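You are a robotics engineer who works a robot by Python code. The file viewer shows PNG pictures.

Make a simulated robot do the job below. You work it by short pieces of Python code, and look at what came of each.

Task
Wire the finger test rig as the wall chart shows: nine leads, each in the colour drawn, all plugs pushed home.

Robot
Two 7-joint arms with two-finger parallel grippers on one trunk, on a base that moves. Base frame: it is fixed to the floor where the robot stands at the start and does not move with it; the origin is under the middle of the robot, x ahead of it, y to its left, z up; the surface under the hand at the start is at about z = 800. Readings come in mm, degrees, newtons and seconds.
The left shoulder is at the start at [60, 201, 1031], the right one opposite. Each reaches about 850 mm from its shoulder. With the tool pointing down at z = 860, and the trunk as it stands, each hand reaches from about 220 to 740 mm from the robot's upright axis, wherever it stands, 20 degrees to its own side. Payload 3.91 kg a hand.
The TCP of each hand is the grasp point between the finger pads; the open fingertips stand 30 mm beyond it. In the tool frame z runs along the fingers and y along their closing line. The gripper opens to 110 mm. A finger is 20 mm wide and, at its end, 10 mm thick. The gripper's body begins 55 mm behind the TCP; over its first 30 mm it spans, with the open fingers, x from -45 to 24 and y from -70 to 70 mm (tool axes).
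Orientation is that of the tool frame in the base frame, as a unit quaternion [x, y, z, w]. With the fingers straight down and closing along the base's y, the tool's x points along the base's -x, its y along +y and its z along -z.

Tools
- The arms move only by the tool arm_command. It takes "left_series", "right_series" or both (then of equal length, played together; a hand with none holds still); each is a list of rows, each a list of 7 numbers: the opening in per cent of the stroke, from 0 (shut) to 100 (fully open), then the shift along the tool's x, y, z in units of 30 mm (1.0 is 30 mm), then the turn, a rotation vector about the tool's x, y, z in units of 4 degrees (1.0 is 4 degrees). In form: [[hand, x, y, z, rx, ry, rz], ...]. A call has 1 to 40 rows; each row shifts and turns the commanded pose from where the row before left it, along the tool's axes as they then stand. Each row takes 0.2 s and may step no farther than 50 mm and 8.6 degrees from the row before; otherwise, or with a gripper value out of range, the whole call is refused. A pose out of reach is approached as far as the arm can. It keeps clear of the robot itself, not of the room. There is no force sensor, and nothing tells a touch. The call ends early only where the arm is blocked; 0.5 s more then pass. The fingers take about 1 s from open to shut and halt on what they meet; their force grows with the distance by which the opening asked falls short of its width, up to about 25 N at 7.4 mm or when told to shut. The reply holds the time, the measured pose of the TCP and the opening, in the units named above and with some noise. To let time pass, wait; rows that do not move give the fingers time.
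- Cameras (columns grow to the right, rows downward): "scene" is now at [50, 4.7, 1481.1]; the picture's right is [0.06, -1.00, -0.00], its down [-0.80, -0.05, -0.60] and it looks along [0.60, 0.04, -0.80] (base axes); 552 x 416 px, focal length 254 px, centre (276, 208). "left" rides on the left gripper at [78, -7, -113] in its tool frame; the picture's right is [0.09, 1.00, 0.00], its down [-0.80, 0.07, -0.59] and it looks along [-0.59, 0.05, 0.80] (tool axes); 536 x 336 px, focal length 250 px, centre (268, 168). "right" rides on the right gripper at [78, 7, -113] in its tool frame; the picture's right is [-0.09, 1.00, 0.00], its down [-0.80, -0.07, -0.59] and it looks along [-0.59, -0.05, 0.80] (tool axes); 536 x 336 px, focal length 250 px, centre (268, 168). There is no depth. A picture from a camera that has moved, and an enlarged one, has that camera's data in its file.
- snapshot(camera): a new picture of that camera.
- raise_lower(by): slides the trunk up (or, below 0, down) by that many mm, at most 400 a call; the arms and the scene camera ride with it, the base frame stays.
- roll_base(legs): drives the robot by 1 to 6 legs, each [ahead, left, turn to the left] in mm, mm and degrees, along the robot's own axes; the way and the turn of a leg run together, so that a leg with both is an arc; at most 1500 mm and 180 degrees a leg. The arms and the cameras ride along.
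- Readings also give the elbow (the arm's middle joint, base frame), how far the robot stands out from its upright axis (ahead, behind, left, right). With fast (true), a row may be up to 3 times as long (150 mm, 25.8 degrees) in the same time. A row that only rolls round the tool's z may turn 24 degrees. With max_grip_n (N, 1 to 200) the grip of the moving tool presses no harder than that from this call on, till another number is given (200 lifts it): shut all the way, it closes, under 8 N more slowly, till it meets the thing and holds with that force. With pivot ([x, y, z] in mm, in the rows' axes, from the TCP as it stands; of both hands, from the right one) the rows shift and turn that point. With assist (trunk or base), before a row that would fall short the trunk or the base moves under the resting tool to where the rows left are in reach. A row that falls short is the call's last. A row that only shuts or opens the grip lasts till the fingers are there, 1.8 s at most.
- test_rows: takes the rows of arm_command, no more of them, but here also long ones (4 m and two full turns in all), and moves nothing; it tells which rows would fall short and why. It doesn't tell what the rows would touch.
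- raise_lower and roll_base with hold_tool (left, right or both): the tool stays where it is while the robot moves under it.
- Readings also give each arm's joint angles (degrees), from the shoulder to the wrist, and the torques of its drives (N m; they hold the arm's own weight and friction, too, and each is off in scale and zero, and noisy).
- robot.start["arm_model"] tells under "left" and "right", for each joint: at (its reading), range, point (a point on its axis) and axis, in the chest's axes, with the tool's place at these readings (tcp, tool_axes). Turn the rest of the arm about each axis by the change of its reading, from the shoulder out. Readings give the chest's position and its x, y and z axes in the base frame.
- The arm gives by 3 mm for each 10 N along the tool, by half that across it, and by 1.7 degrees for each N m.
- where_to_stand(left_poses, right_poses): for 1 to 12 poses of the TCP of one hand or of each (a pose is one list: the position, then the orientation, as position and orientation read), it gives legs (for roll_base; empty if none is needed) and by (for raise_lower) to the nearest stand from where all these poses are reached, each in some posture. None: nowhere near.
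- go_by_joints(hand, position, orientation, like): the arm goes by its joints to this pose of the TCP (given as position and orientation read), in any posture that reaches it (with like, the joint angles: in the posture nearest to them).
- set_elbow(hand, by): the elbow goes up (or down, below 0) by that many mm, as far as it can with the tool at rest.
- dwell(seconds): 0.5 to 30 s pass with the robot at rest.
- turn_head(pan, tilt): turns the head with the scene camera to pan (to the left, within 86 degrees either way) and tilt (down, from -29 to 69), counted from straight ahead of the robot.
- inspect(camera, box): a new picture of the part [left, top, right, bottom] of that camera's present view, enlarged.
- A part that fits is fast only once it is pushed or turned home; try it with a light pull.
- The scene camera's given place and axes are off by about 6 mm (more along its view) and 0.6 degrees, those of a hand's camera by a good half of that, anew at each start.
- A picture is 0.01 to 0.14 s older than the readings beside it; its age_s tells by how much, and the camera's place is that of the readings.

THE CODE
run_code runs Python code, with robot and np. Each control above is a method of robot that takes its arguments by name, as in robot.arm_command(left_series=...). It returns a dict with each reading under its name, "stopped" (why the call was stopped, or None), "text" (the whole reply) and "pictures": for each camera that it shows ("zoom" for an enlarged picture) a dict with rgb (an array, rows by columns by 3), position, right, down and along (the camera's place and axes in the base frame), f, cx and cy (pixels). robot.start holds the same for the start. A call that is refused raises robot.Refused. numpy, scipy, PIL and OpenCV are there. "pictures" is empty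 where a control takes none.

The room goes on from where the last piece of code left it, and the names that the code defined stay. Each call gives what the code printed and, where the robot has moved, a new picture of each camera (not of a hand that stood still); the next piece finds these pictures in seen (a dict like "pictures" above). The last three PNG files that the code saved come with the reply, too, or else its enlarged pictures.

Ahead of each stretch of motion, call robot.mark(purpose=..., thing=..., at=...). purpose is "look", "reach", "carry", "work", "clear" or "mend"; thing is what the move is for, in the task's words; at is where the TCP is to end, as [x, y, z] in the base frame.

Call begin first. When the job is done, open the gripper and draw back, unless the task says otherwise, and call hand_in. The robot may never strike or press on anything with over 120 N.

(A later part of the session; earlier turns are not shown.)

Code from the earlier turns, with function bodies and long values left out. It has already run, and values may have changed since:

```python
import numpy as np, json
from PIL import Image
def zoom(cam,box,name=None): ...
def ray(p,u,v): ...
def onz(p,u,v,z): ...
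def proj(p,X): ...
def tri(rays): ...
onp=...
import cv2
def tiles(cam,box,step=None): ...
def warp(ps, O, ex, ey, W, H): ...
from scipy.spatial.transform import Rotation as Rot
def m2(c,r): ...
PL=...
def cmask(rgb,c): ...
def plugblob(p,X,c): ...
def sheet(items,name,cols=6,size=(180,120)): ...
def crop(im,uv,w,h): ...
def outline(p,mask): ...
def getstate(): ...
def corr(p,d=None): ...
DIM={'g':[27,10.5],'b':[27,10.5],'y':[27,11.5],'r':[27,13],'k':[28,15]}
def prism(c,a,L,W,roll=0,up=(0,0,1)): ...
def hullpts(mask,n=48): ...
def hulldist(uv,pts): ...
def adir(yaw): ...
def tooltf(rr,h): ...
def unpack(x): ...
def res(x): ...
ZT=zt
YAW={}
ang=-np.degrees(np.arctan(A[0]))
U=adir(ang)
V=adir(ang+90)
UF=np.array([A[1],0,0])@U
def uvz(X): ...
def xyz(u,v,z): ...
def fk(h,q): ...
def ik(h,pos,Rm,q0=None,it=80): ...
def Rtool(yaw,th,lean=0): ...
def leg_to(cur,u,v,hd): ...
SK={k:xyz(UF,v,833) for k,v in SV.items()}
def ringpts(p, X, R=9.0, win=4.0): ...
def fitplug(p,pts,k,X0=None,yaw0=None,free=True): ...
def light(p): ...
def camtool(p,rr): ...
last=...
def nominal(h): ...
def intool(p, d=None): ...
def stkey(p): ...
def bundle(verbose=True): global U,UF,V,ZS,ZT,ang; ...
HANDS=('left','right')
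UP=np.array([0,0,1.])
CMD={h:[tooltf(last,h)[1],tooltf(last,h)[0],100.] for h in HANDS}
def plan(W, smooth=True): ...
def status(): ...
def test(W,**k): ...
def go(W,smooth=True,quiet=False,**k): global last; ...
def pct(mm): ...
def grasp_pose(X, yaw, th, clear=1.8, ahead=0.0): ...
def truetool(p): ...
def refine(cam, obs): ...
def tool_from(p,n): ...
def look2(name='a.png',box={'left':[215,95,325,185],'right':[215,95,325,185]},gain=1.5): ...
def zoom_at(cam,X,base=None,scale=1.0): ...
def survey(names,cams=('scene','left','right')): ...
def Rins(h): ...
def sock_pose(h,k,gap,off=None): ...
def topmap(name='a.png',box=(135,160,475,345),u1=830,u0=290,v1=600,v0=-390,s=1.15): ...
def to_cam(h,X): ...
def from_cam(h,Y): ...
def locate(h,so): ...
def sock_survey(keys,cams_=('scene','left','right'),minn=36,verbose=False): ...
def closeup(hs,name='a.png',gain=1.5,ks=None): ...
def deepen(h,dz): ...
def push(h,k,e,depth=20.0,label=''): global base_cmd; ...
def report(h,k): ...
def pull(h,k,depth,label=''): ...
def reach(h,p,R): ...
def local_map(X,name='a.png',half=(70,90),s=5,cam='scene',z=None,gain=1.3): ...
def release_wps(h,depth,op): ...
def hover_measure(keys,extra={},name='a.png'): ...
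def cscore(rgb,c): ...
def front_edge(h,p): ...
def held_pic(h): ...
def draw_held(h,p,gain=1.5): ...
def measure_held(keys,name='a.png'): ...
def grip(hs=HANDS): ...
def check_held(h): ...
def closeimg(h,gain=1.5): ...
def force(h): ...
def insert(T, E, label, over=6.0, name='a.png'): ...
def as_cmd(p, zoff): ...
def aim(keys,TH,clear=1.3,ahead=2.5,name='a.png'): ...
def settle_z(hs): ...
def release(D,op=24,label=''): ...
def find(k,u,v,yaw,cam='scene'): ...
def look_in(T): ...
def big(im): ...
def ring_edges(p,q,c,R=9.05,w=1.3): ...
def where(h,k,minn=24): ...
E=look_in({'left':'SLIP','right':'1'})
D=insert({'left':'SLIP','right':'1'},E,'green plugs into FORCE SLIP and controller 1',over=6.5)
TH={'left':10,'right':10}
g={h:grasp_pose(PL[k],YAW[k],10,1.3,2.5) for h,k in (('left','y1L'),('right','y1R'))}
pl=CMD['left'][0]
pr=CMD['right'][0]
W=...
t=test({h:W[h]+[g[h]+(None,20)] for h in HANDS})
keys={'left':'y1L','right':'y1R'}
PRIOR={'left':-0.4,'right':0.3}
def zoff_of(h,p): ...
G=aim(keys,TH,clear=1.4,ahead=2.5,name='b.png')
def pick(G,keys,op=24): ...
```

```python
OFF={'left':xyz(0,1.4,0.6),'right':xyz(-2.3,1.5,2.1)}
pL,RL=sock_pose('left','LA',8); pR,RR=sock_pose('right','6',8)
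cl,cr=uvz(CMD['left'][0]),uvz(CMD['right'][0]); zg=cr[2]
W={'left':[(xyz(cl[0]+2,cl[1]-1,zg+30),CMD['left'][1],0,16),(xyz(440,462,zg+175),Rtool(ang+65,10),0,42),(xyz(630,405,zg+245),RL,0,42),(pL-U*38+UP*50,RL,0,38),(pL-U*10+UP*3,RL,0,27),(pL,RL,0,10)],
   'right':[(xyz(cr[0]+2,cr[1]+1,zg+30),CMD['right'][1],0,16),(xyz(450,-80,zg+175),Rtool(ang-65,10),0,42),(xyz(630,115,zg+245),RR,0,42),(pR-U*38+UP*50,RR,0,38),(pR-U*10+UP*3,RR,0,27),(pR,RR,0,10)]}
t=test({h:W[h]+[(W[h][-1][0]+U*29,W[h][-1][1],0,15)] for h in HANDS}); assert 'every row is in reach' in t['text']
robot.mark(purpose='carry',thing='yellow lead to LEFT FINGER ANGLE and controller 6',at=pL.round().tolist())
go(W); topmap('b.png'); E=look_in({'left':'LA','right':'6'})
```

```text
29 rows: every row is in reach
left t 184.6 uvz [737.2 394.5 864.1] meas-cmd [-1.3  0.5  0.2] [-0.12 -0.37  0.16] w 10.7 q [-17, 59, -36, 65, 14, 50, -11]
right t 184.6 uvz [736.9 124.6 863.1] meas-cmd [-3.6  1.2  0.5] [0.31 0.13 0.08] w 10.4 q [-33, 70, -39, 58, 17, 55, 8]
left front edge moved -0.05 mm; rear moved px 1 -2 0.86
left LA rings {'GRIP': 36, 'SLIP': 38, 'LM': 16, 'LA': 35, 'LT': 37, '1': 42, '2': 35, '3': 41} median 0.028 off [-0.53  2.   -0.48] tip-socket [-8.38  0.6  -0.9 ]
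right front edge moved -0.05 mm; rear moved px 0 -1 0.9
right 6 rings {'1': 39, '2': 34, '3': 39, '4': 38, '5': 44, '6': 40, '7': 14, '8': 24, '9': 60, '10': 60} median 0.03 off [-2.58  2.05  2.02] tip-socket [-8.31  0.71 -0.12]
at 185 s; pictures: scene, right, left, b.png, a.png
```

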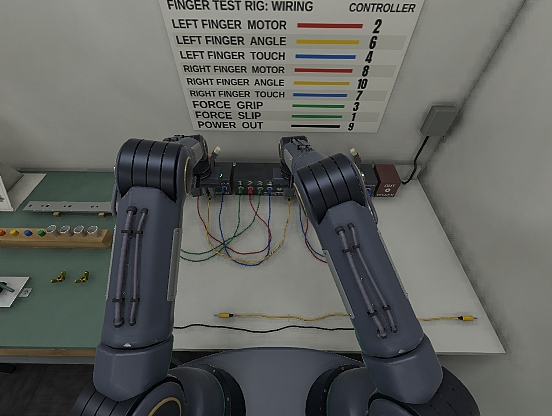

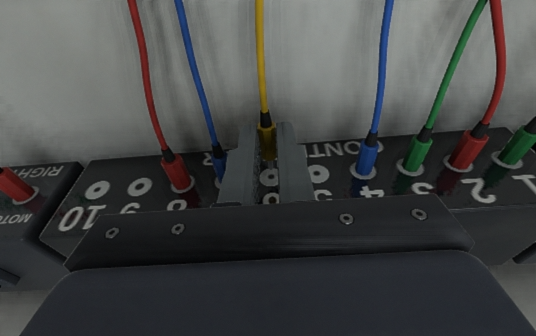

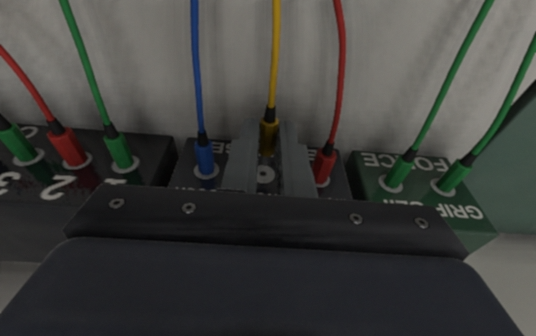

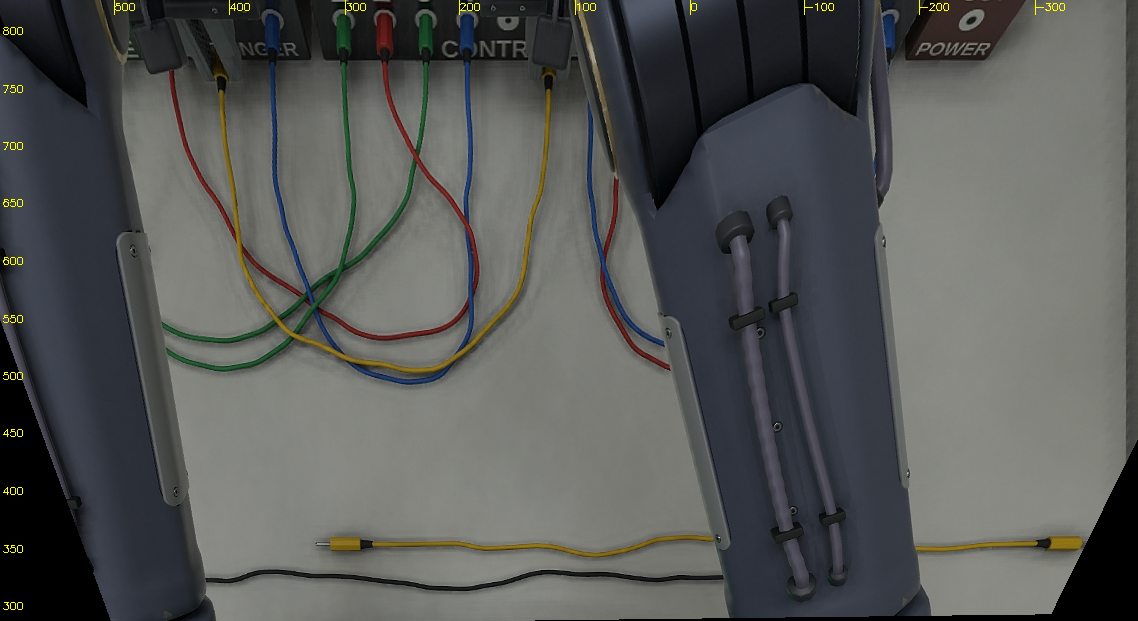

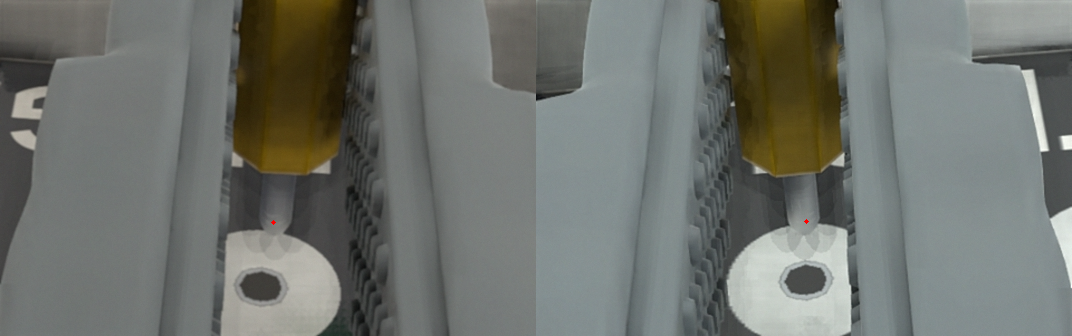

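```python
E['left']=E['left']+V*0.15
D=insert({'left':'LA','right':'6'},E,'yellow plugs into LEFT FINGER ANGLE and controller 6',over=6.5)
```

```text
left LA rings {'GRIP': 35, 'SLIP': 37, 'LM': 23, 'LA': 10, 'LT': 37, '1': 42, '2': 34, '3': 26} median 0.024 off [-6.3   2.06 -0.35] tip-socket [14.27 -0.08 -0.43]
   lag [-5.77  0.05  0.13] axial N 13.5 w 10.6
   slip -0.1 seated depth 13.78
right 6 rings {'1': 23, '2': 33, '3': 39, '4': 38, '5': 60, '6': 12, '7': 17, '8': 26, '9': 60, '10': 60} median 0.033 off [-9.24  1.96  2.77] tip-socket [13.44  0.18  0.28]
   lag [-6.67 -0.09  0.75] axial N 16.2 w 10.4
   slip -0.1 seated depth 13.59
left LA rings {'GRIP': 35, 'SLIP': 37, 'LM': 22, 'LA': 10, 'LT': 37, '1': 42, '2': 34, '3': 26} median 0.024 off [ 1.26  2.04 -0.78] tip-socket [14.26 -0.06 -0.3 ]
   lag [ 1.79  0.04 -0.3 ] axial N -0.9 w 10.6
right 6 rings {'1': 24, '2': 29, '3': 38, '4': 38, '5': 60, '6': 11, '7': 19, '8': 23, '9': 60, '10': 60} median 0.033 off [-0.9   1.9   2.32] tip-socket [13.4   0.17  0.39]
   lag [ 1.68 -0.15  0.3 ] axial N -2.4 w 10.4
holds
at 188 s; pictures: scene, right, left, a.png
```

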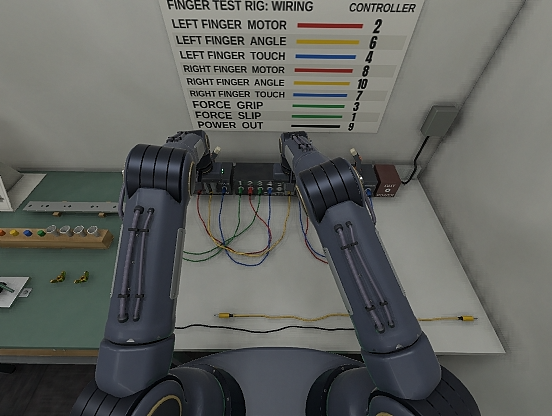

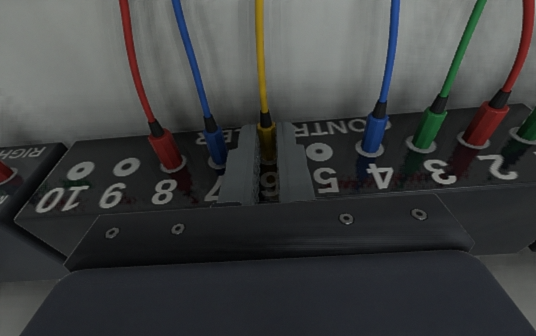

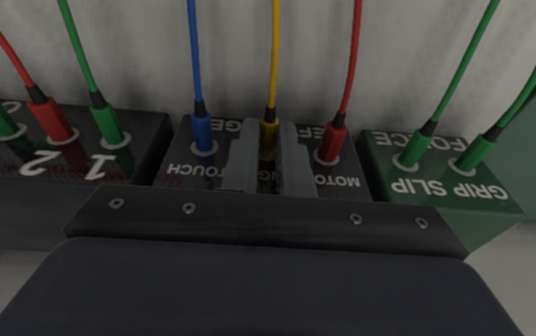

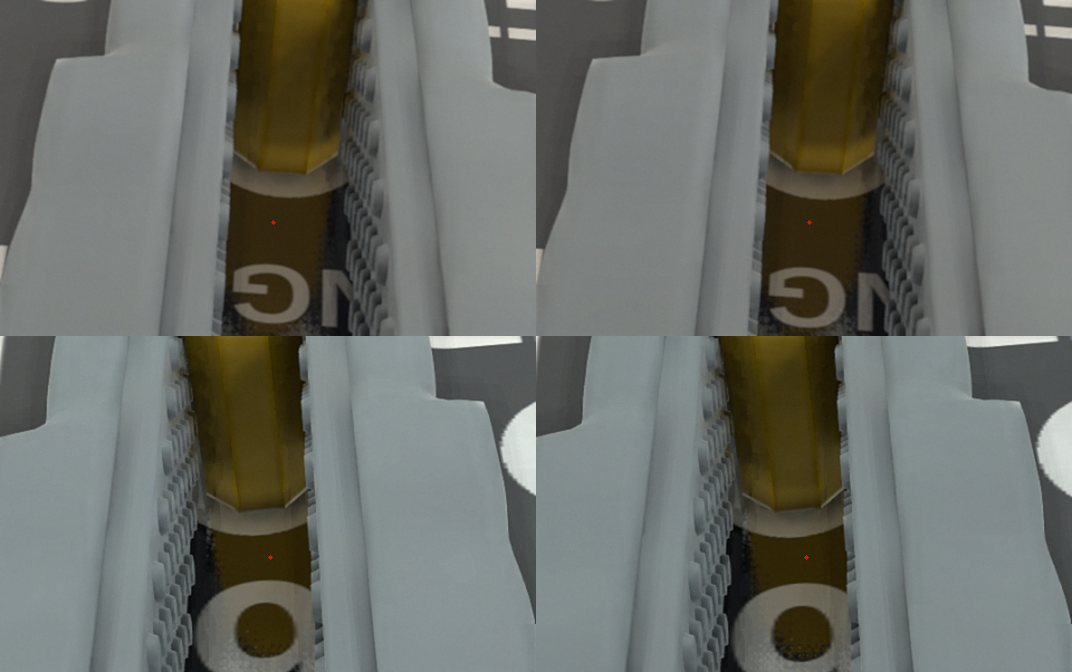

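```python
YAW['y2L']=ang+90.1; YAW['y2R']=ang-90.2; YAW['kL']=ang+90; YAW['kR']=ang-90
ch0=np.array(last['chest position']); Rc=np.array(last['chest axes']).T; print(uvz(ch0),last['robot x, y, heading'])
for du,dv,thl in [(-8,-118,14),(-12,-130,14),(-5,-130,12)]:
    ch=ch0+U*du+V*dv; print(du,dv,thl)
    for h,k in (('left','y2L'),('right','y2R'),('left','kL'),('right','kR')):
        print('  ',k,reach(h,*grasp_pose(PL[k],YAW[k],thl if h=='left' else 10,1.2,2)))
    for h,k in (('left','10'),('left','9'),('right','RA'),('right','PW')):
        p,R=grasp_pose(SK[k]*[1,1,0]-U*6+UP*(ZT+5.3),ang,thl if h=='left' else 10,1.2,2); print('  ',k,reach(h,p+UP*(ZS-ZT-5.3),R))
```

```text
[  98.82  164.27 1030.9 ] [119.6, 150.0, -8.6]
-8 -118 14
   y2L (np.float64(0.0), array([-49.,  39., -53., 143., -17.,  13., 109.]), np.float64(9.0))
   y2R (np.float64(0.0), array([ -0.,  19., -34., 137., -53.,  19., 110.]), np.float64(15.0))
   kL (np.float64(0.0), array([ 17.,  19., -38., 127., -41.,  14.,  77.]), np.float64(25.0))
   kR (np.float64(0.0), array([-67.,  44., -43., 144.,   7.,  17., 113.]), np.float64(8.0))
   10 (np.float64(0.0), array([-25.,  80.,  -1.,  32., -25.,  65.,  32.]), np.float64(30.0))
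   9 (np.float64(0.0), array([-22.,  76.,  -1.,  39., -26.,  61.,  31.]), np.float64(37.0))
   RA (np.float64(0.0), array([ -3.,  63.,   4.,  53., -28.,  59.,  17.]), np.float64(51.0))
   PW (np.float64(0.0), array([  7.,  59.,   3.,  52., -25.,  59.,   4.]), np.float64(50.0))
-12 -130 14
   y2L (np.float64(0.0), array([-46.,  38., -53., 142., -20.,  13., 109.]), np.float64(10.0))
   y2R (np.float64(0.0), array([ -4.,  20., -35., 137., -53.,  19., 112.]), np.float64(15.0))
   kL (np.float64(0.0), array([ 19.,  19., -36., 125., -37.,  15.,  72.]), np.float64(27.0))
   kR (np.float64(0.0), array([-69.,  45., -42., 142.,   9.,  19., 113.]), np.float64(10.0))
   10 (np.float64(0.0), array([-24.,  80.,  -1.,  32., -25.,  65.,  31.]), np.float64(30.0))
   9 (np.float64(0.0), array([-21.,  75.,  -1.,  40., -26.,  61.,  30.]), np.float64(38.0))
   RA (np.float64(0.0), array([ -4.,  64.,   4.,  51., -28.,  60.,  18.]), np.float64(49.0))
   PW (np.float64(0.0), array([  6.,  60.,   3.,  50., -25.,  59.,   5.]), np.float64(48.0))
-5 -130 12
   y2L (np.float64(0.0), array([-44.,  35., -53., 143., -22.,  13., 108.]), np.float64(9.0))
   y2R (np.float64(0.0), array([ -4.,  19., -36., 138., -55.,  18., 113.]), np.float64(14.0))
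   kL (np.float64(0.0), array([ 22.,  18., -35., 124., -30.,  16.,  63.]), np.float64(28.0))
   kR (np.float64(0.0), array([-70.,  45., -42., 143.,  11.,  18., 113.]), np.float64(9.0))
   10 (np.float64(0.0), array([-24.,  80.,  -1.,  32., -24.,  67.,  30.]), np.float64(30.0))
   9 (np.float64(0.0), array([-21.,  75.,  -1.,  39., -25.,  63.,  29.]), np.float64(37.0))
   RA (np.float64(0.0), array([ -4.,  63.,   4.,  53., -29.,  59.,  19.]), np.float64(51.0))
   PW (np.float64(0.0), array([  6.,  59.,   3.,  53., -26.,  58.,   6.]), np.float64(51.0))
at 188 s; pictures: none, as the robot has not moved
```

```python
release(D,op=22,label='yellow plugs in LEFT FINGER ANGLE and controller 6')
TH={'left':14,'right':10}; shift=U*-12+V*-130
g={h:grasp_pose(PL[k],YAW[k],TH[h],1.3,2.3) for h,k in (('left','y2L'),('right','y2R'))}; pl=CMD['left'][0]; pr=CMD['right'][0]
W={'left':[(pl+UP*30-U*4,CMD['left'][1],None,15),(g['left'][0]-shift+UP*100+U*50,Rtool(ang+84,14),pct(28),44),(g['left'][0]-shift+UP*62,g['left'][1],None,25)],
   'right':[(pr+UP*30-U*4,CMD['right'][1],None,15),(g['right'][0]-shift+UP*100+U*45+V*35,Rtool(ang-84,10),pct(28),44),(g['right'][0]-shift+UP*62+V*8,g['right'][1],None,25)]}
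t=test({h:W[h]+[(g[h][0]-shift,g[h][1],None,20)] for h in HANDS}); assert 'every row is in reach' in t['text']
robot.mark(purpose='reach',thing='both plugs of the second yellow lead',at=g['left'][0].round().tolist())
go(W); print(last['stands out'],uvz(np.array(last['right_elbow'])),uvz(np.array(last['left_elbow'])))
```

```text
24 rows: every row is in reach
left t 195.3 uvz [368.4 421.2 892.5] meas-cmd [-0.4  1.2 -2.7] [-0.04 -0.28 -0.17] w 27.6 q [-73, 46, -86, 140, 24, 31, 60]
right t 195.3 uvz [ 366.6 -179.   894.7] meas-cmd [-2.6 -1.2 -0.3] [ 0.29  0.27 -0.07] w 27.5 q [-55, 34, -93, 136, 19, 30, 43]
[332.0, 287.0, 290.0, 379.0] [ 264.63   16.89 1346.2 ] [ 222.99  228.98 1330.5 ]
at 195 s; pictures: scene, right, left
```

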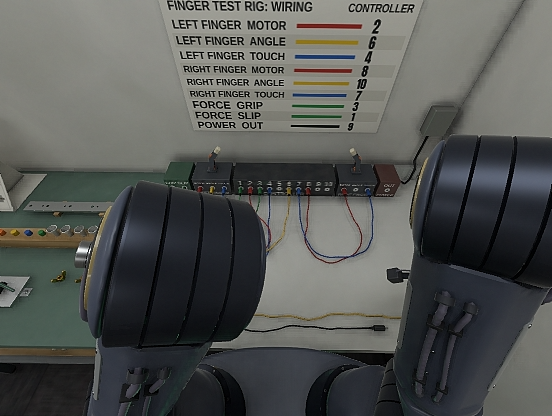

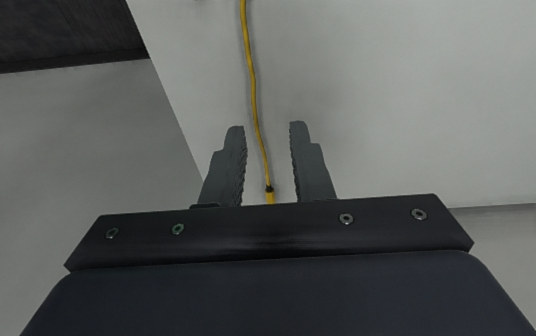

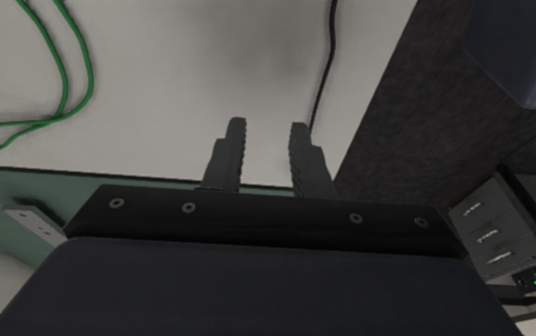

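```python
Rc=np.array(last['chest axes']).T; l=Rc.T@shift; before=last
robot.mark(purpose='reach',thing='both plugs of the second yellow lead',at=(g['left'][0]+UP*62).round().tolist())
last=robot.roll_base(legs=[[float(l[0]),float(l[1]),0.0]]); print(last['text'])
for h in HANDS:
    R,t=tooltf(last,h); p=robot.snapshot(camera=h)['pictures'][h]; p['cam']=h; tc_,Rc_=truetool(p)
    print(h,uvz(t),uvz(tc_),uvz(CMD[h][0]+shift))
    CMD[h]=[(t+tc_)/2,Rot.from_matrix(np.array([R,Rc_])).mean().as_matrix(),CMD[h][2]]
PRIOR={'left':0.0,'right':0.0}
```

```text
t: 196.9
left_position: [398.3, 231.1, 894.1]
left_orientation: [-0.644, 0.755, 0.077, 0.095]
left_gripper_width: 27.6
left_joint angles: [-73.0, 45.9, -86.4, 140.2, 24.5, 31.1, 59.9]
left_joint torques: [-2.43, -4.74, -1.22, -4.0, 0.0, -0.08, -0.14]
left_elbow: [227.0, 65.2, 1332.8]
right_position: [301.6, -358.4, 895.6]
right_orientation: [0.76, 0.644, -0.066, 0.052]
right_gripper_width: 27.5
right_joint angles: [-55.3, 34.2, -92.9, 136.0, 19.2, 29.6, 42.7]
right_joint torques: [-3.03, -3.21, -1.36, -5.06, -0.08, -0.14, -0.04]
right_elbow: [231.8, -152.5, 1345.7]
trunk travel left (down, up): [-475.0, 115.0]
robot x, y, heading: [85.7, 19.5, -8.5]
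stands out: [332.0, 287.0, 289.0, 379.0]
chest position: [87.5, 19.6, 1029.5]
chest axes: [[0.9891, -0.1473, -0.0011], [0.1473, 0.9891, 0.0006], [0.001, -0.0008, 1.0]]
head pan, tilt: [0.0, 50.1]
left [357.04 290.81 894.1 ] [357.01 290.61 894.45] [356.78 290.03 895.23]
right [ 354.17 -306.56  895.6 ] [ 354.74 -305.37  895.18] [ 357.2  -307.8   894.98]
at 197 s; pictures: scene, right, left
```

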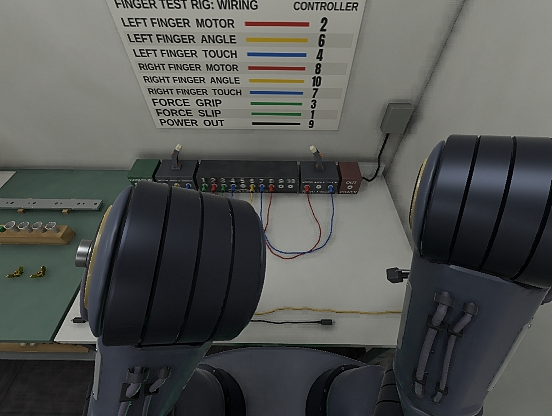

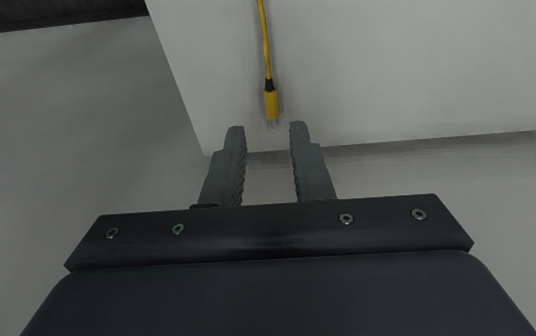

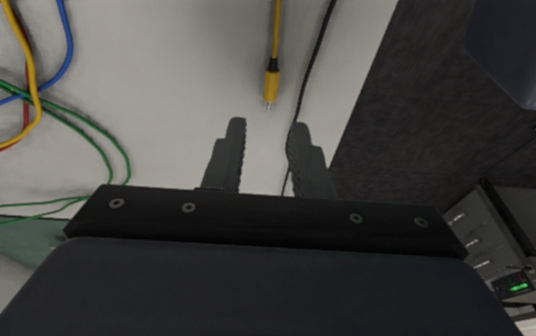

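```python
for k,p,uv in sock_survey(['9','10','RA','PW'],('scene',)): print(k,uvz(onp(corr(p),*uv,U*UF,U)-SK[k]))
keys={'left':'y2L','right':'y2R'}; G=aim(keys,TH,clear=1.3,ahead={'left':2.0,'right':2.5})
```

```text
9 [-0.    0.1  -0.09]
10 [-0.    0.13 -0.05]
RA [ 0.    0.17 -0.06]
PW [ 0.    0.24 -0.1 ]
left y2L zoff -0.0 vs model [-0.6  0.7  0. ] yaw 90.2 dL,dW,rms [-1.52  0.44  0.48]
right y2R zoff 0.0 vs model [-0.5 -0.7  0. ] yaw -90.1 dL,dW,rms [-1.63  0.4   0.62]
at 197 s; pictures: a.png
```

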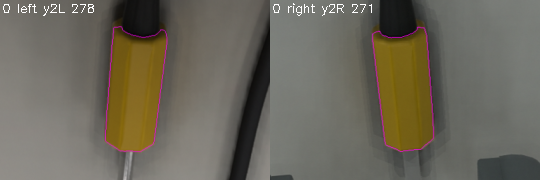

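```python
def pick(G,keys,op=24):
    hs=list(keys)
    go({h:[(G[h][0]+UP*8,G[h][1],pct(op),17),(G[h][0],G[h][1],None,5)] for h in hs},quiet=True); settle_z(hs)
    grip(hs); settle_z(hs); measure_held(keys)
pick(G,keys,22); status()
```

```text
left zoff [-0.   -0.93]
right zoff [ 0.   -0.12]
left zoff [-0.   -0.93 -1.13]
right zoff [ 0.   -0.12 -0.24]
left y2L w 10.4 front shift -0.3 front [-13.65  -0.    31.05] tip [-27.24  -0.    34.43]
right y2R w 10.5 front shift 0.35 front [-14.84   0.    30.18] tip [-28.63   0.    32.61]
left t 199.7 uvz [355.3 291.7 831.4] meas-cmd [-1.   0.7 -1.8] [ 0.03 -0.19 -0.21] w 10.4 q [-54, 47, -64, 142, 33, 14, 57]
right t 199.7 uvz [ 356.5 -317.4  832.2] meas-cmd [-0.2 -1.1 -0.8] [0.07 0.04 0.24] w 10.5 q [-30, 34, -68, 137, 25, 13, 38]
at 200 s; pictures: scene, right, left, a.png
```

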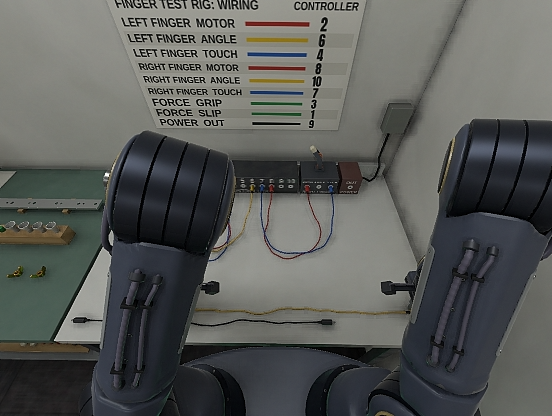

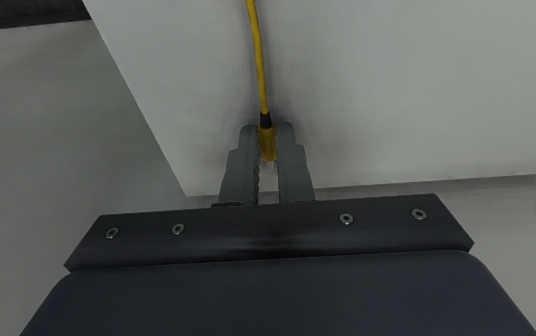

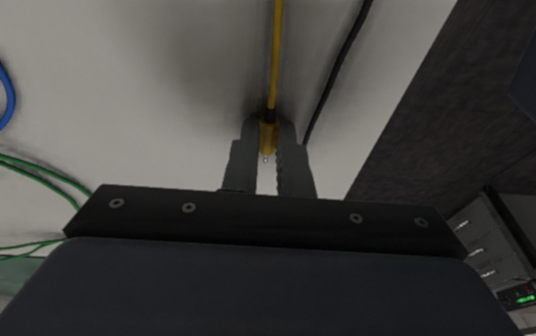

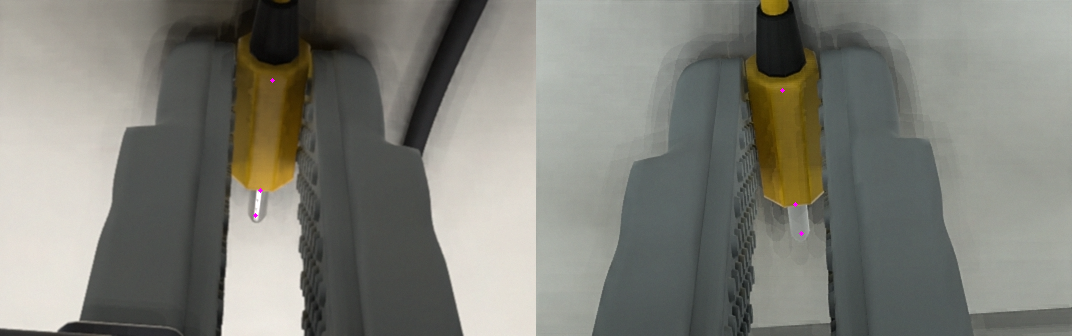

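```python
OFF={'left':xyz(0,0.5,1.0),'right':xyz(0,0,1.5)}
pL,RL=sock_pose('left','10',9); pR,RR=sock_pose('right','RA',8)
cl,cr=uvz(CMD['left'][0]),uvz(CMD['right'][0]); zg=cr[2]
W={'left':[(xyz(cl[0]+2,cl[1]-1,zg+30),CMD['left'][1],0,16),(xyz(440,235,zg+180),Rtool(ang+65,14),0,42),(xyz(620,15,zg+250),RL,0,42),(pL-U*38+UP*50,RL,0,38),(pL-U*10+UP*3,RL,0,27),(pL,RL,0,10)],
   'right':[(xyz(cr[0]+2,cr[1]+2,zg+30),CMD['right'][1],0,16),(xyz(440,-285,zg+180),Rtool(ang-65,10),0,42),(xyz(620,-225,zg+250),RR,0,42),(pR-U*55+UP*75-V*105,RR,0,38),(pR-U*38+UP*42-V*102,RR,0,27),(pR-U*34+UP*38-V*100,RR,0,10)]}
t=test({h:W[h]+[(W[h][-1][0]+U*30*(h=='left'),W[h][-1][1],0,15)] for h in HANDS}); assert 'every row is in reach' in t['text']
robot.mark(purpose='carry',thing='yellow lead to controller 10 and RIGHT FINGER ANGLE',at=pL.round().tolist())
go(W); topmap('b.png',box=(60,150,430,345)); E=look_in({'left':'10'})
```

```text
30 rows: every row is in reach
left t 206.4 uvz [734.6 -11.4 862.9] meas-cmd [-1.4  0.  -0.3] [-0.05 -0.18  0.13] w 10.4 q [-40, 79, -44, 47, 23, 57, 15]
right t 206.4 uvz [ 703.7 -214.2  899.8] meas-cmd [-0.2 -2.3 -1.2] [ 0.01 -0.24 -0.06] w 11.0 q [-22, 54, -46, 72, 22, 52, -18]
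left front edge moved -0.35 mm; rear moved px 1 -3 0.83
left 10 rings {'RM': 28, 'RA': 60, 'RT': 42, '5': 60, '6': 36, '7': 38, '8': 30, '9': 20, '10': 38} median 0.033 off [-1.57  1.51 -0.19] tip-socket [-10.57   1.    -1.19]
at 206 s; pictures: scene, right, left, b.png, a.png
```

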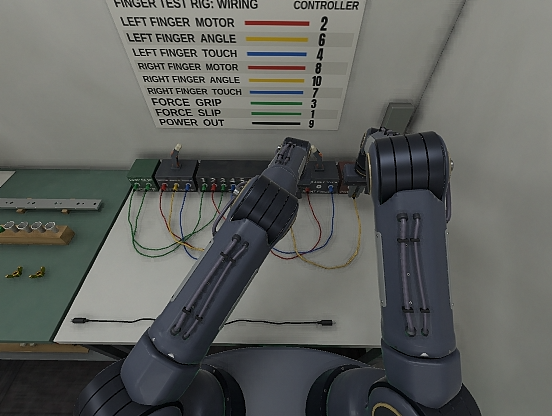

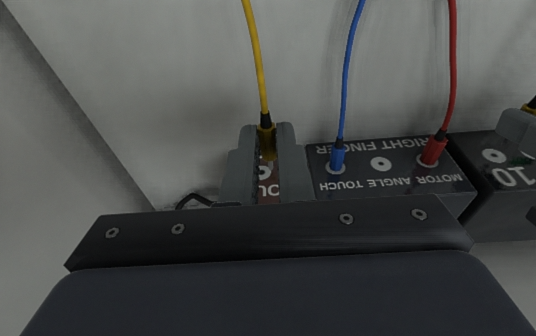

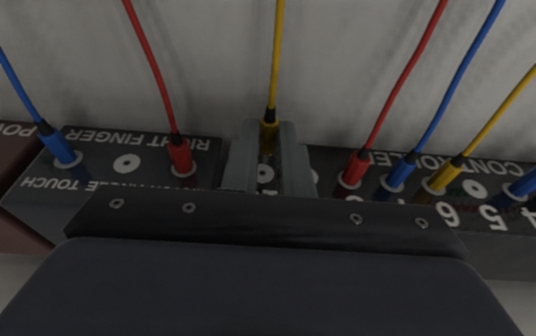

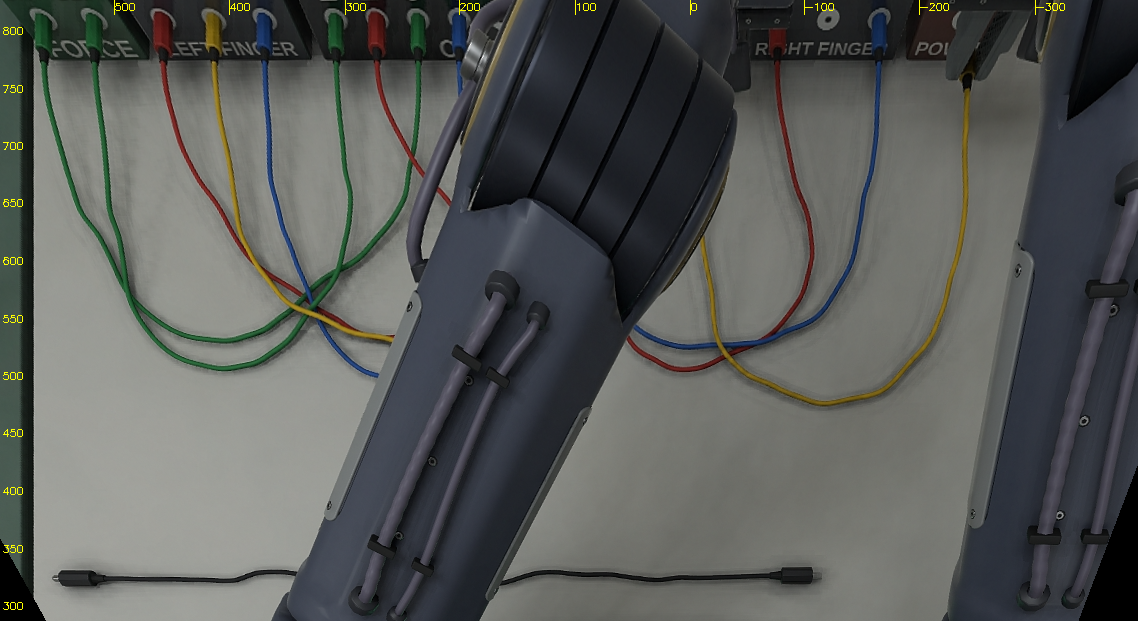

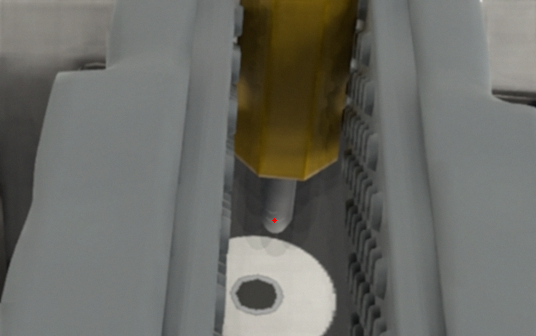

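```python
E['left']=E['left']+V*0.3
D=insert({'left':'10'},E,'yellow plug into controller 10',over=7.0)
i1=local_map(xyz(326,535,0),None,half=(30,45),s=6,z=ZT+7.5); i2=local_map(xyz(326,-92,0),None,half=(30,45),s=6,z=ZT+7.5)
Image.fromarray(np.hstack([i1,i2])).save('b.png')
```

```text
left 10 rings {'RM': 20, 'RA': 60, 'RT': 41, '5': 60, '6': 35, '7': 39, '8': 30, '9': 42, '10': 10} median 0.037 off [-7.44  1.68 -0.13] tip-socket [14.64 -0.09 -0.56]
   lag [-5.87  0.16  0.06] axial N 14.2 w 10.4
   slip -0.35 seated depth 13.78
left 10 rings {'RM': 23, 'RA': 60, 'RT': 41, '5': 60, '6': 35, '7': 38, '8': 29, '9': 42, '10': 10} median 0.034 off [ 0.28  1.72 -0.59] tip-socket [14.65 -0.08 -0.45]
   lag [ 1.85  0.21 -0.4 ] axial N -0.6 w 10.4
holds
at 210 s; pictures: scene, left, a.png, b.png
```

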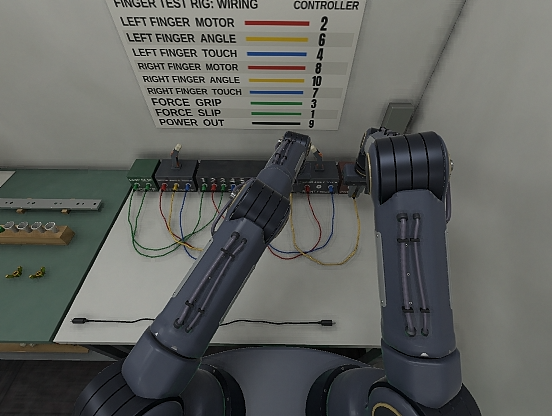

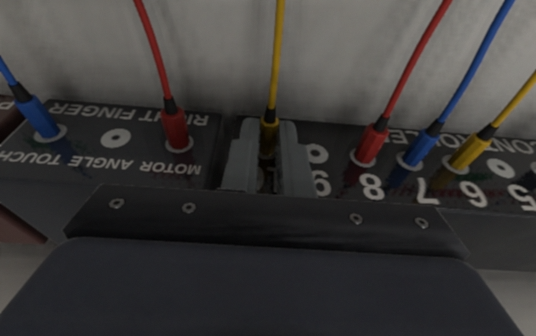

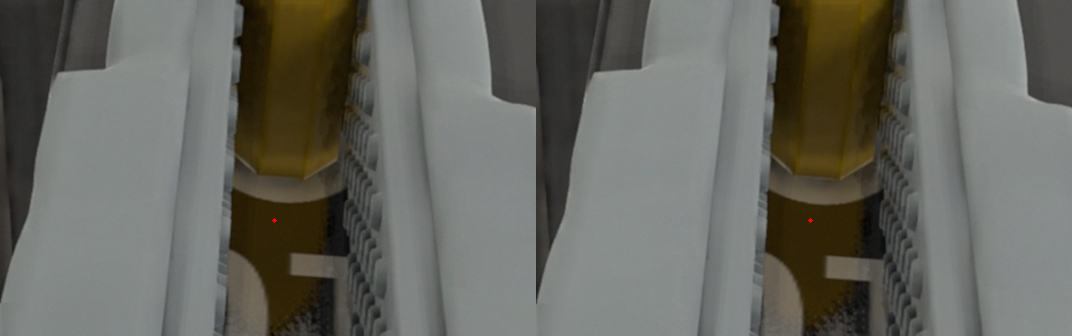

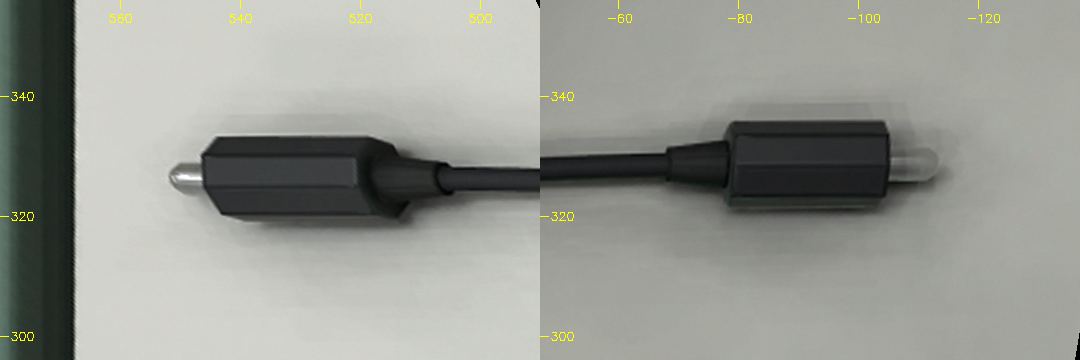

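```python
release(D,op=22,label='yellow plug in controller 10')
DIM['k']=[25.0,13.8]; PL['kL']=xyz(326.5,529,ZT+6.9); PL['kR']=xyz(328.7,-91.3,ZT+6.9); YAW['kL']=ang+90; YAW['kR']=ang-89.5
TH={'left':12,'right':10}
gL=grasp_pose(PL['kL'],YAW['kL'],12,1.8,2.5); pl=CMD['left'][0]; pr=CMD['right'][0]
OFF['right']=xyz(-0.3,-1,0.3); pR,RR=sock_pose('right','RA',8)
W={'left':[(pl+UP*30-U*4,CMD['left'][1],None,15),(xyz(540,260,945),Rtool(ang+42,13),pct(30),46),(gL[0]+UP*90+U*30-V*40,Rtool(ang+85,12),None,46),(gL[0]+UP*34,gL[1],None,24)],
   'right':[(pr,RR,0,14),(pR-U*26+UP*36-V*25,RR,0,25),(pR-U*10+UP*3,RR,0,20),(pR,RR,0,10)]}
t=test({h:W[h]+[(gL[0],gL[1],None,20) if h=='left' else (pR+U*29,RR,0,15)] for h in HANDS}); assert 'every row is in reach' in t['text']
robot.mark(purpose='carry',thing='yellow plug to RIGHT FINGER ANGLE',at=pR.round().tolist())
go(W); E=look_in({'right':'RA'}); topmap('b.png',box=(60,150,430,345))
```

```text
26 rows: every row is in reach
left t 216.5 uvz [325.3 521.4 865.5] meas-cmd [-1.2  0.5 -2.1] [-0.18 -0.13  0.05] w 29.8 q [-13, 26, -75, 124, 20, 22, 18]
right t 216.5 uvz [ 738.5 -112.8  864.6] meas-cmd [ 0.3 -1.9  0.4] [-0.12 -0.14  0.05] w 10.7 q [-26, 66, -45, 62, 24, 54, -7]
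right front edge moved -0.0 mm; rear moved px -1 -1 0.88
right RA rings {'RM': 29, 'RA': 39, 'RT': 17, 'PW': 60, '8': 33, '9': 60, '10': 40} median 0.024 off [-0.68 -0.31  0.64] tip-socket [-8.26  0.69  0.5 ]
at 216 s; pictures: scene, right, left, a.png, b.png
```

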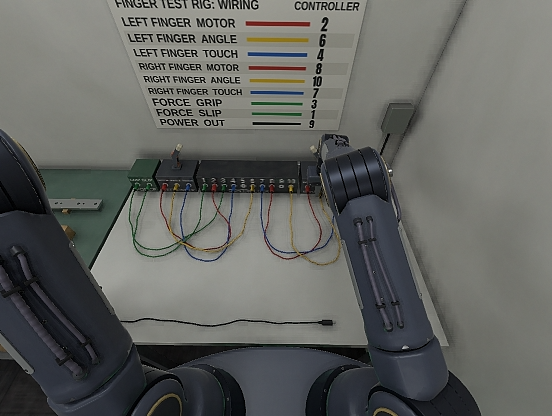

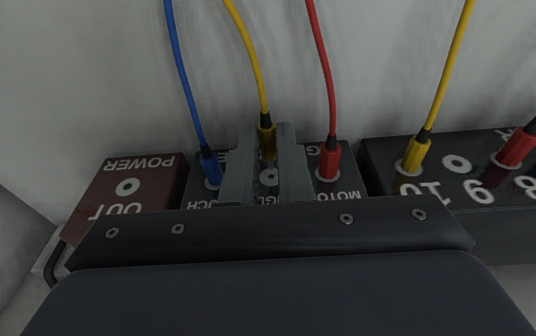

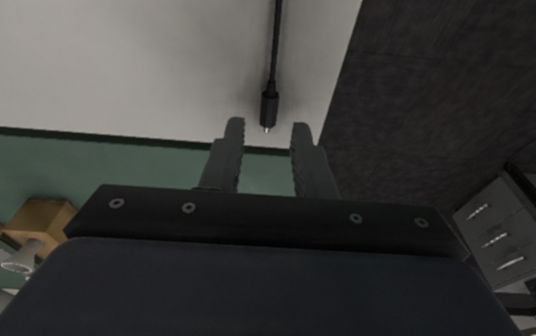

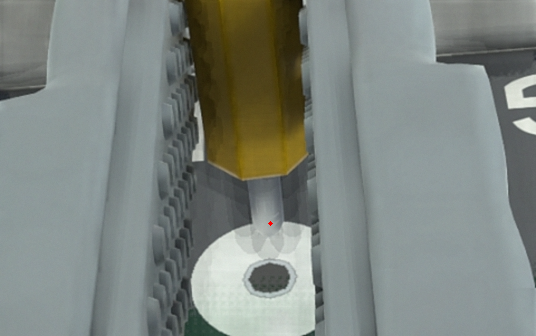

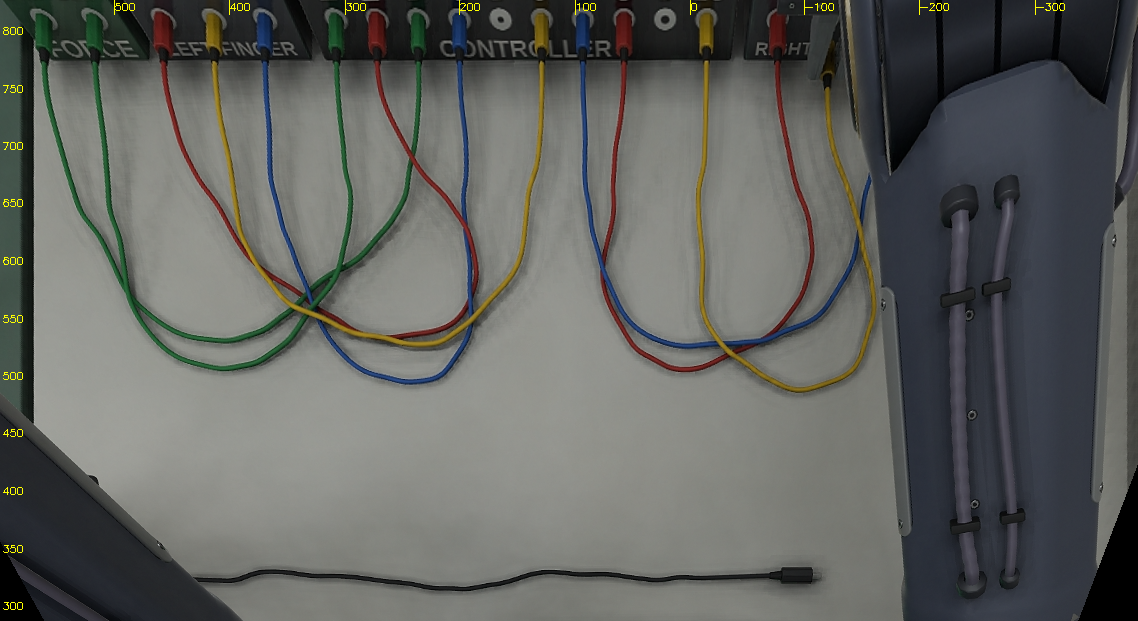

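```python
D=insert({'right':'RA'},E,'yellow plug into RIGHT FINGER ANGLE',over=6.5,name='b.png')
assert D
release(D,op=22,label='yellow plug in RIGHT FINGER ANGLE')
gR=grasp_pose(PL['kR'],YAW['kR'],10,1.8,2.5); pr=CMD['right'][0]
W={'right':[(pr+UP*32-U*4,CMD['right'][1],None,15),(gR[0]+UP*90+U*45,Rtool(ang-84,10),pct(30),42),(gR[0]+UP*34,gR[1],None,22)]}
t=test({'right':W['right']+[(gR[0],gR[1],None,20)]}); assert 'every row is in reach' in t['text']
robot.mark(purpose='reach',thing='both plugs of the black lead',at=gR[0].round().tolist())
go(W)
_pb=plugblob
def plugblob(p,X,c):
    if c!='k': return _pb(p,X,c)
    g=cv2.GaussianBlur(p['rgb'].astype(np.float32).mean(2),(0,0),0.8); s=p['f']/((X-p['position'])@p['along']); uv=proj(p,X)
    body=np.median(crop(g,uv,int(8*s),int(8*s))); bg=np.percentile(g,70)
    m=(g<body+0.3*(bg-body)).astype(np.uint8); m=cv2.morphologyEx(m,cv2.MORPH_CLOSE,np.ones((7,7),np.uint8))
    k=int(s*11)|1; mo=cv2.morphologyEx(m,cv2.MORPH_OPEN,cv2.getStructuringElement(cv2.MORPH_ELLIPSE,(k,k)))
    n,lab,st,cen=cv2.connectedComponentsWithStats(mo); i=1+np.argmin(np.linalg.norm(cen[1:]+.5-uv,axis=1))
    mm=cv2.dilate((lab==i).astype(np.uint8),np.ones((int(3*s)|1,)*2,np.uint8))&m; ys,xs=np.nonzero(mm)
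    return dict(uv=np.array([xs.mean()+.5,ys.mean()+.5]),mask=mm,area=len(xs)/s**2)
PRIOR={'left':-1.0,'right':-0.3}
keys={'left':'kL','right':'kR'}; G=aim(keys,TH,clear=1.8,ahead=2.5)
```

```text
right RA rings {'RM': 23, 'RA': 11, 'RT': 28, 'PW': 60, '8': 15, '9': 60, '10': 39} median 0.022 off [-7.72 -0.4   2.14] tip-socket [12.96  0.14  0.88]
   lag [-7.04 -0.09  1.5 ] axial N 20.6 w 10.7
   slip -0.05 seated depth 13.71
right RA rings {'RM': 23, 'RA': 11, 'RT': 26, 'PW': 60, '8': 18, '9': 60, '10': 40} median 0.02 off [ 1.07 -0.48  1.58] tip-socket [12.93  0.13  0.97]
   lag [ 1.75 -0.17  0.94] axial N -1.4 w 10.8
holds
23 rows: every row is in reach
left t 225.8 uvz [324.1 521.4 865.3] meas-cmd [-2.4  0.5 -2.3] [-0.18 -0.13  0.05] w 29.8 q [-13, 26, -75, 124, 20, 22, 18]
right t 225.8 uvz [328.6 -85.2 867.9] meas-cmd [-0.1 -1.   0.4] [ 0.09 -0.07  0.25] w 29.6 q [-87, 48, -64, 141, 30, 33, 89]
left kL zoff -1.27 vs model [0.1 0.4 0. ] yaw 92.0 dL,dW,rms [ 8.78 -0.48  2.76]
right kR zoff 0.25 vs model [ 0.6 -0.   0. ] yaw -90.4 dL,dW,rms [ 4.13 -0.85  1.63]
at 226 s; pictures: scene, right, b.png, a.png
```

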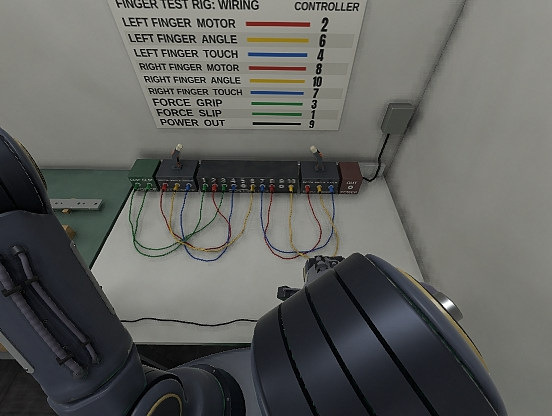

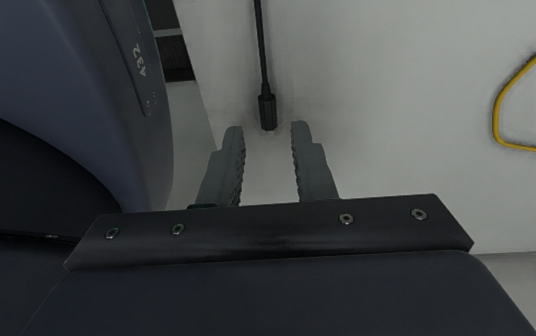

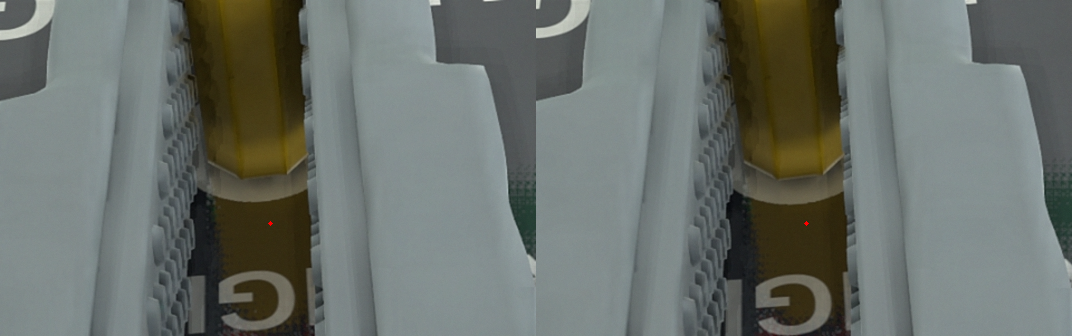

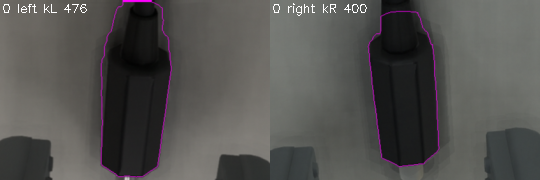

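```python
go({h:[(G[h][0]+UP*8,G[h][1],pct(25),15),(G[h][0],G[h][1],None,5)] for h in HANDS},quiet=True); settle_z(HANDS)
grip(); settle_z(HANDS); status()
DIM['k'][1]=float(np.mean([last[h+'_gripper_width'] for h in HANDS]))-0.2; print(DIM['k'])
measure_held(keys)
```

```text
left zoff [-1.27 -0.99]
right zoff [ 0.25 -0.62]
left zoff [-1.27 -0.99 -0.99]
right zoff [ 0.25 -0.62 -0.88]
left t 228.0 uvz [324.8 521.9 833.5] meas-cmd [-1.7  0.6 -1.4] [-0.28  0.1   0.08] w 12.7 q [-2, 29, -63, 124, 24, 16, 15]
right t 228.0 uvz [328.4 -85.8 831.8] meas-cmd [-1.  -1.6 -1.4] [-0.27  0.13 -0.01] w 12.7 q [-77, 52, -53, 141, 37, 24, 86]
[25.0, 12.5]
left kL w 12.7 front shift 1.6 front [-15.77   0.    31.12] tip [-25.55   0.    33.2 ]
right kR w 12.7 front shift 0.65 front [-15.12  -0.    29.24] tip [-24.97  -0.    30.97]
at 228 s; pictures: scene, right, left, a.png
```

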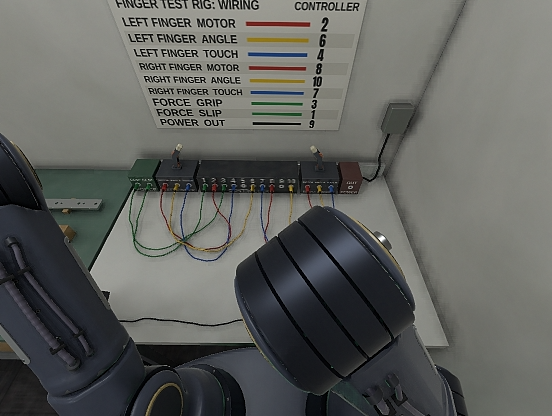

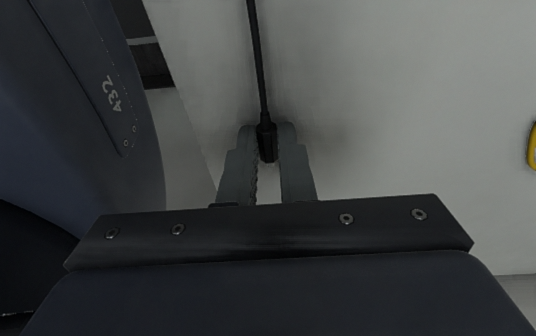

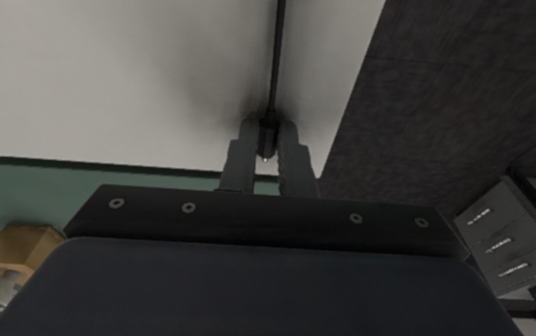

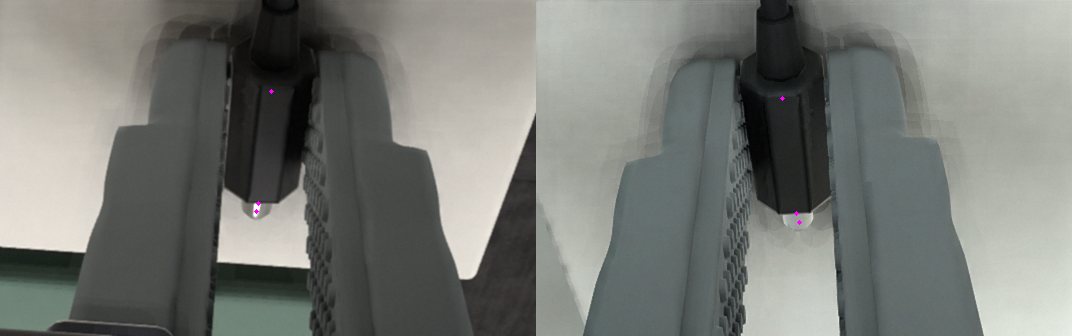

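```python
OFF={'left':xyz(-1.5,1.5,0),'right':xyz(-0.7,-0.4,0.8)}
pL,RL=sock_pose('left','9',8); pR,RR=sock_pose('right','PW',8)
cl,cr=uvz(CMD['left'][0]),uvz(CMD['right'][0]); zg=cr[2]
W={'left':[(xyz(cl[0]+6,cl[1]-2,zg+30),CMD['left'][1],0,16),(xyz(440,415,zg+185),Rtool(ang+65,12),0,44),(xyz(620,50,zg+250),RL,0,44),(pL-U*38+UP*52,RL,0,38),(pL-U*10+UP*3,RL,0,27),(pL,RL,0,10)],
   'right':[(xyz(cr[0]+8,cr[1],zg+30),CMD['right'][1],0,16),(xyz(450,-115,zg+185),Rtool(ang-65,10),0,44),(xyz(620,-230,zg+250),RR,0,44),(pR-U*38+UP*52,RR,0,38),(pR-U*10+UP*3,RR,0,27),(pR,RR,0,10)]}
t=test({h:W[h]+[(W[h][-1][0]+U*25,W[h][-1][1],0,15)] for h in HANDS}); assert 'every row is in reach' in t['text']
robot.mark(purpose='carry',thing='black lead to controller 9 and POWER OUT',at=pL.round().tolist())
go(W); topmap('b.png',box=(60,150,430,345)); E=look_in({'left':'9','right':'PW'})
```

```text
31 rows: every row is in reach
left t 235.0 uvz [739.8  21.4 864.6] meas-cmd [-1.6 -0.1  0.1] [-0.11  0.02  0.15] w 12.7 q [-39, 79, -49, 47, 29, 60, 10]
right t 235.0 uvz [ 742.9 -224.4  862.7] meas-cmd [ 0.4 -0.8  0. ] [ 0.   -0.13 -0.06] w 12.7 q [-12, 61, -38, 60, 17, 53, -15]
left front edge moved -0.05 mm; rear moved px 1 -8 0.41
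left 9 rings {'RM': 33, 'RA': 41, '4': 37, '5': 60, '6': 38, '7': 38, '8': 12, '9': 42, '10': 20} median 0.03 off [-1.49  0.77  0.  ] tip-socket [-8.07 -0.79 -0.08]
right front edge moved -0.15 mm; rear moved px -1 -1 0.61
right PW rings {'RM': 22, 'RA': 37, 'RT': 37, 'PW': 41} median 0.024 off [-0.76 -0.44  0.38] tip-socket [-7.93 -0.09 -0.28]
at 235 s; pictures: scene, right, left, b.png, a.png
```

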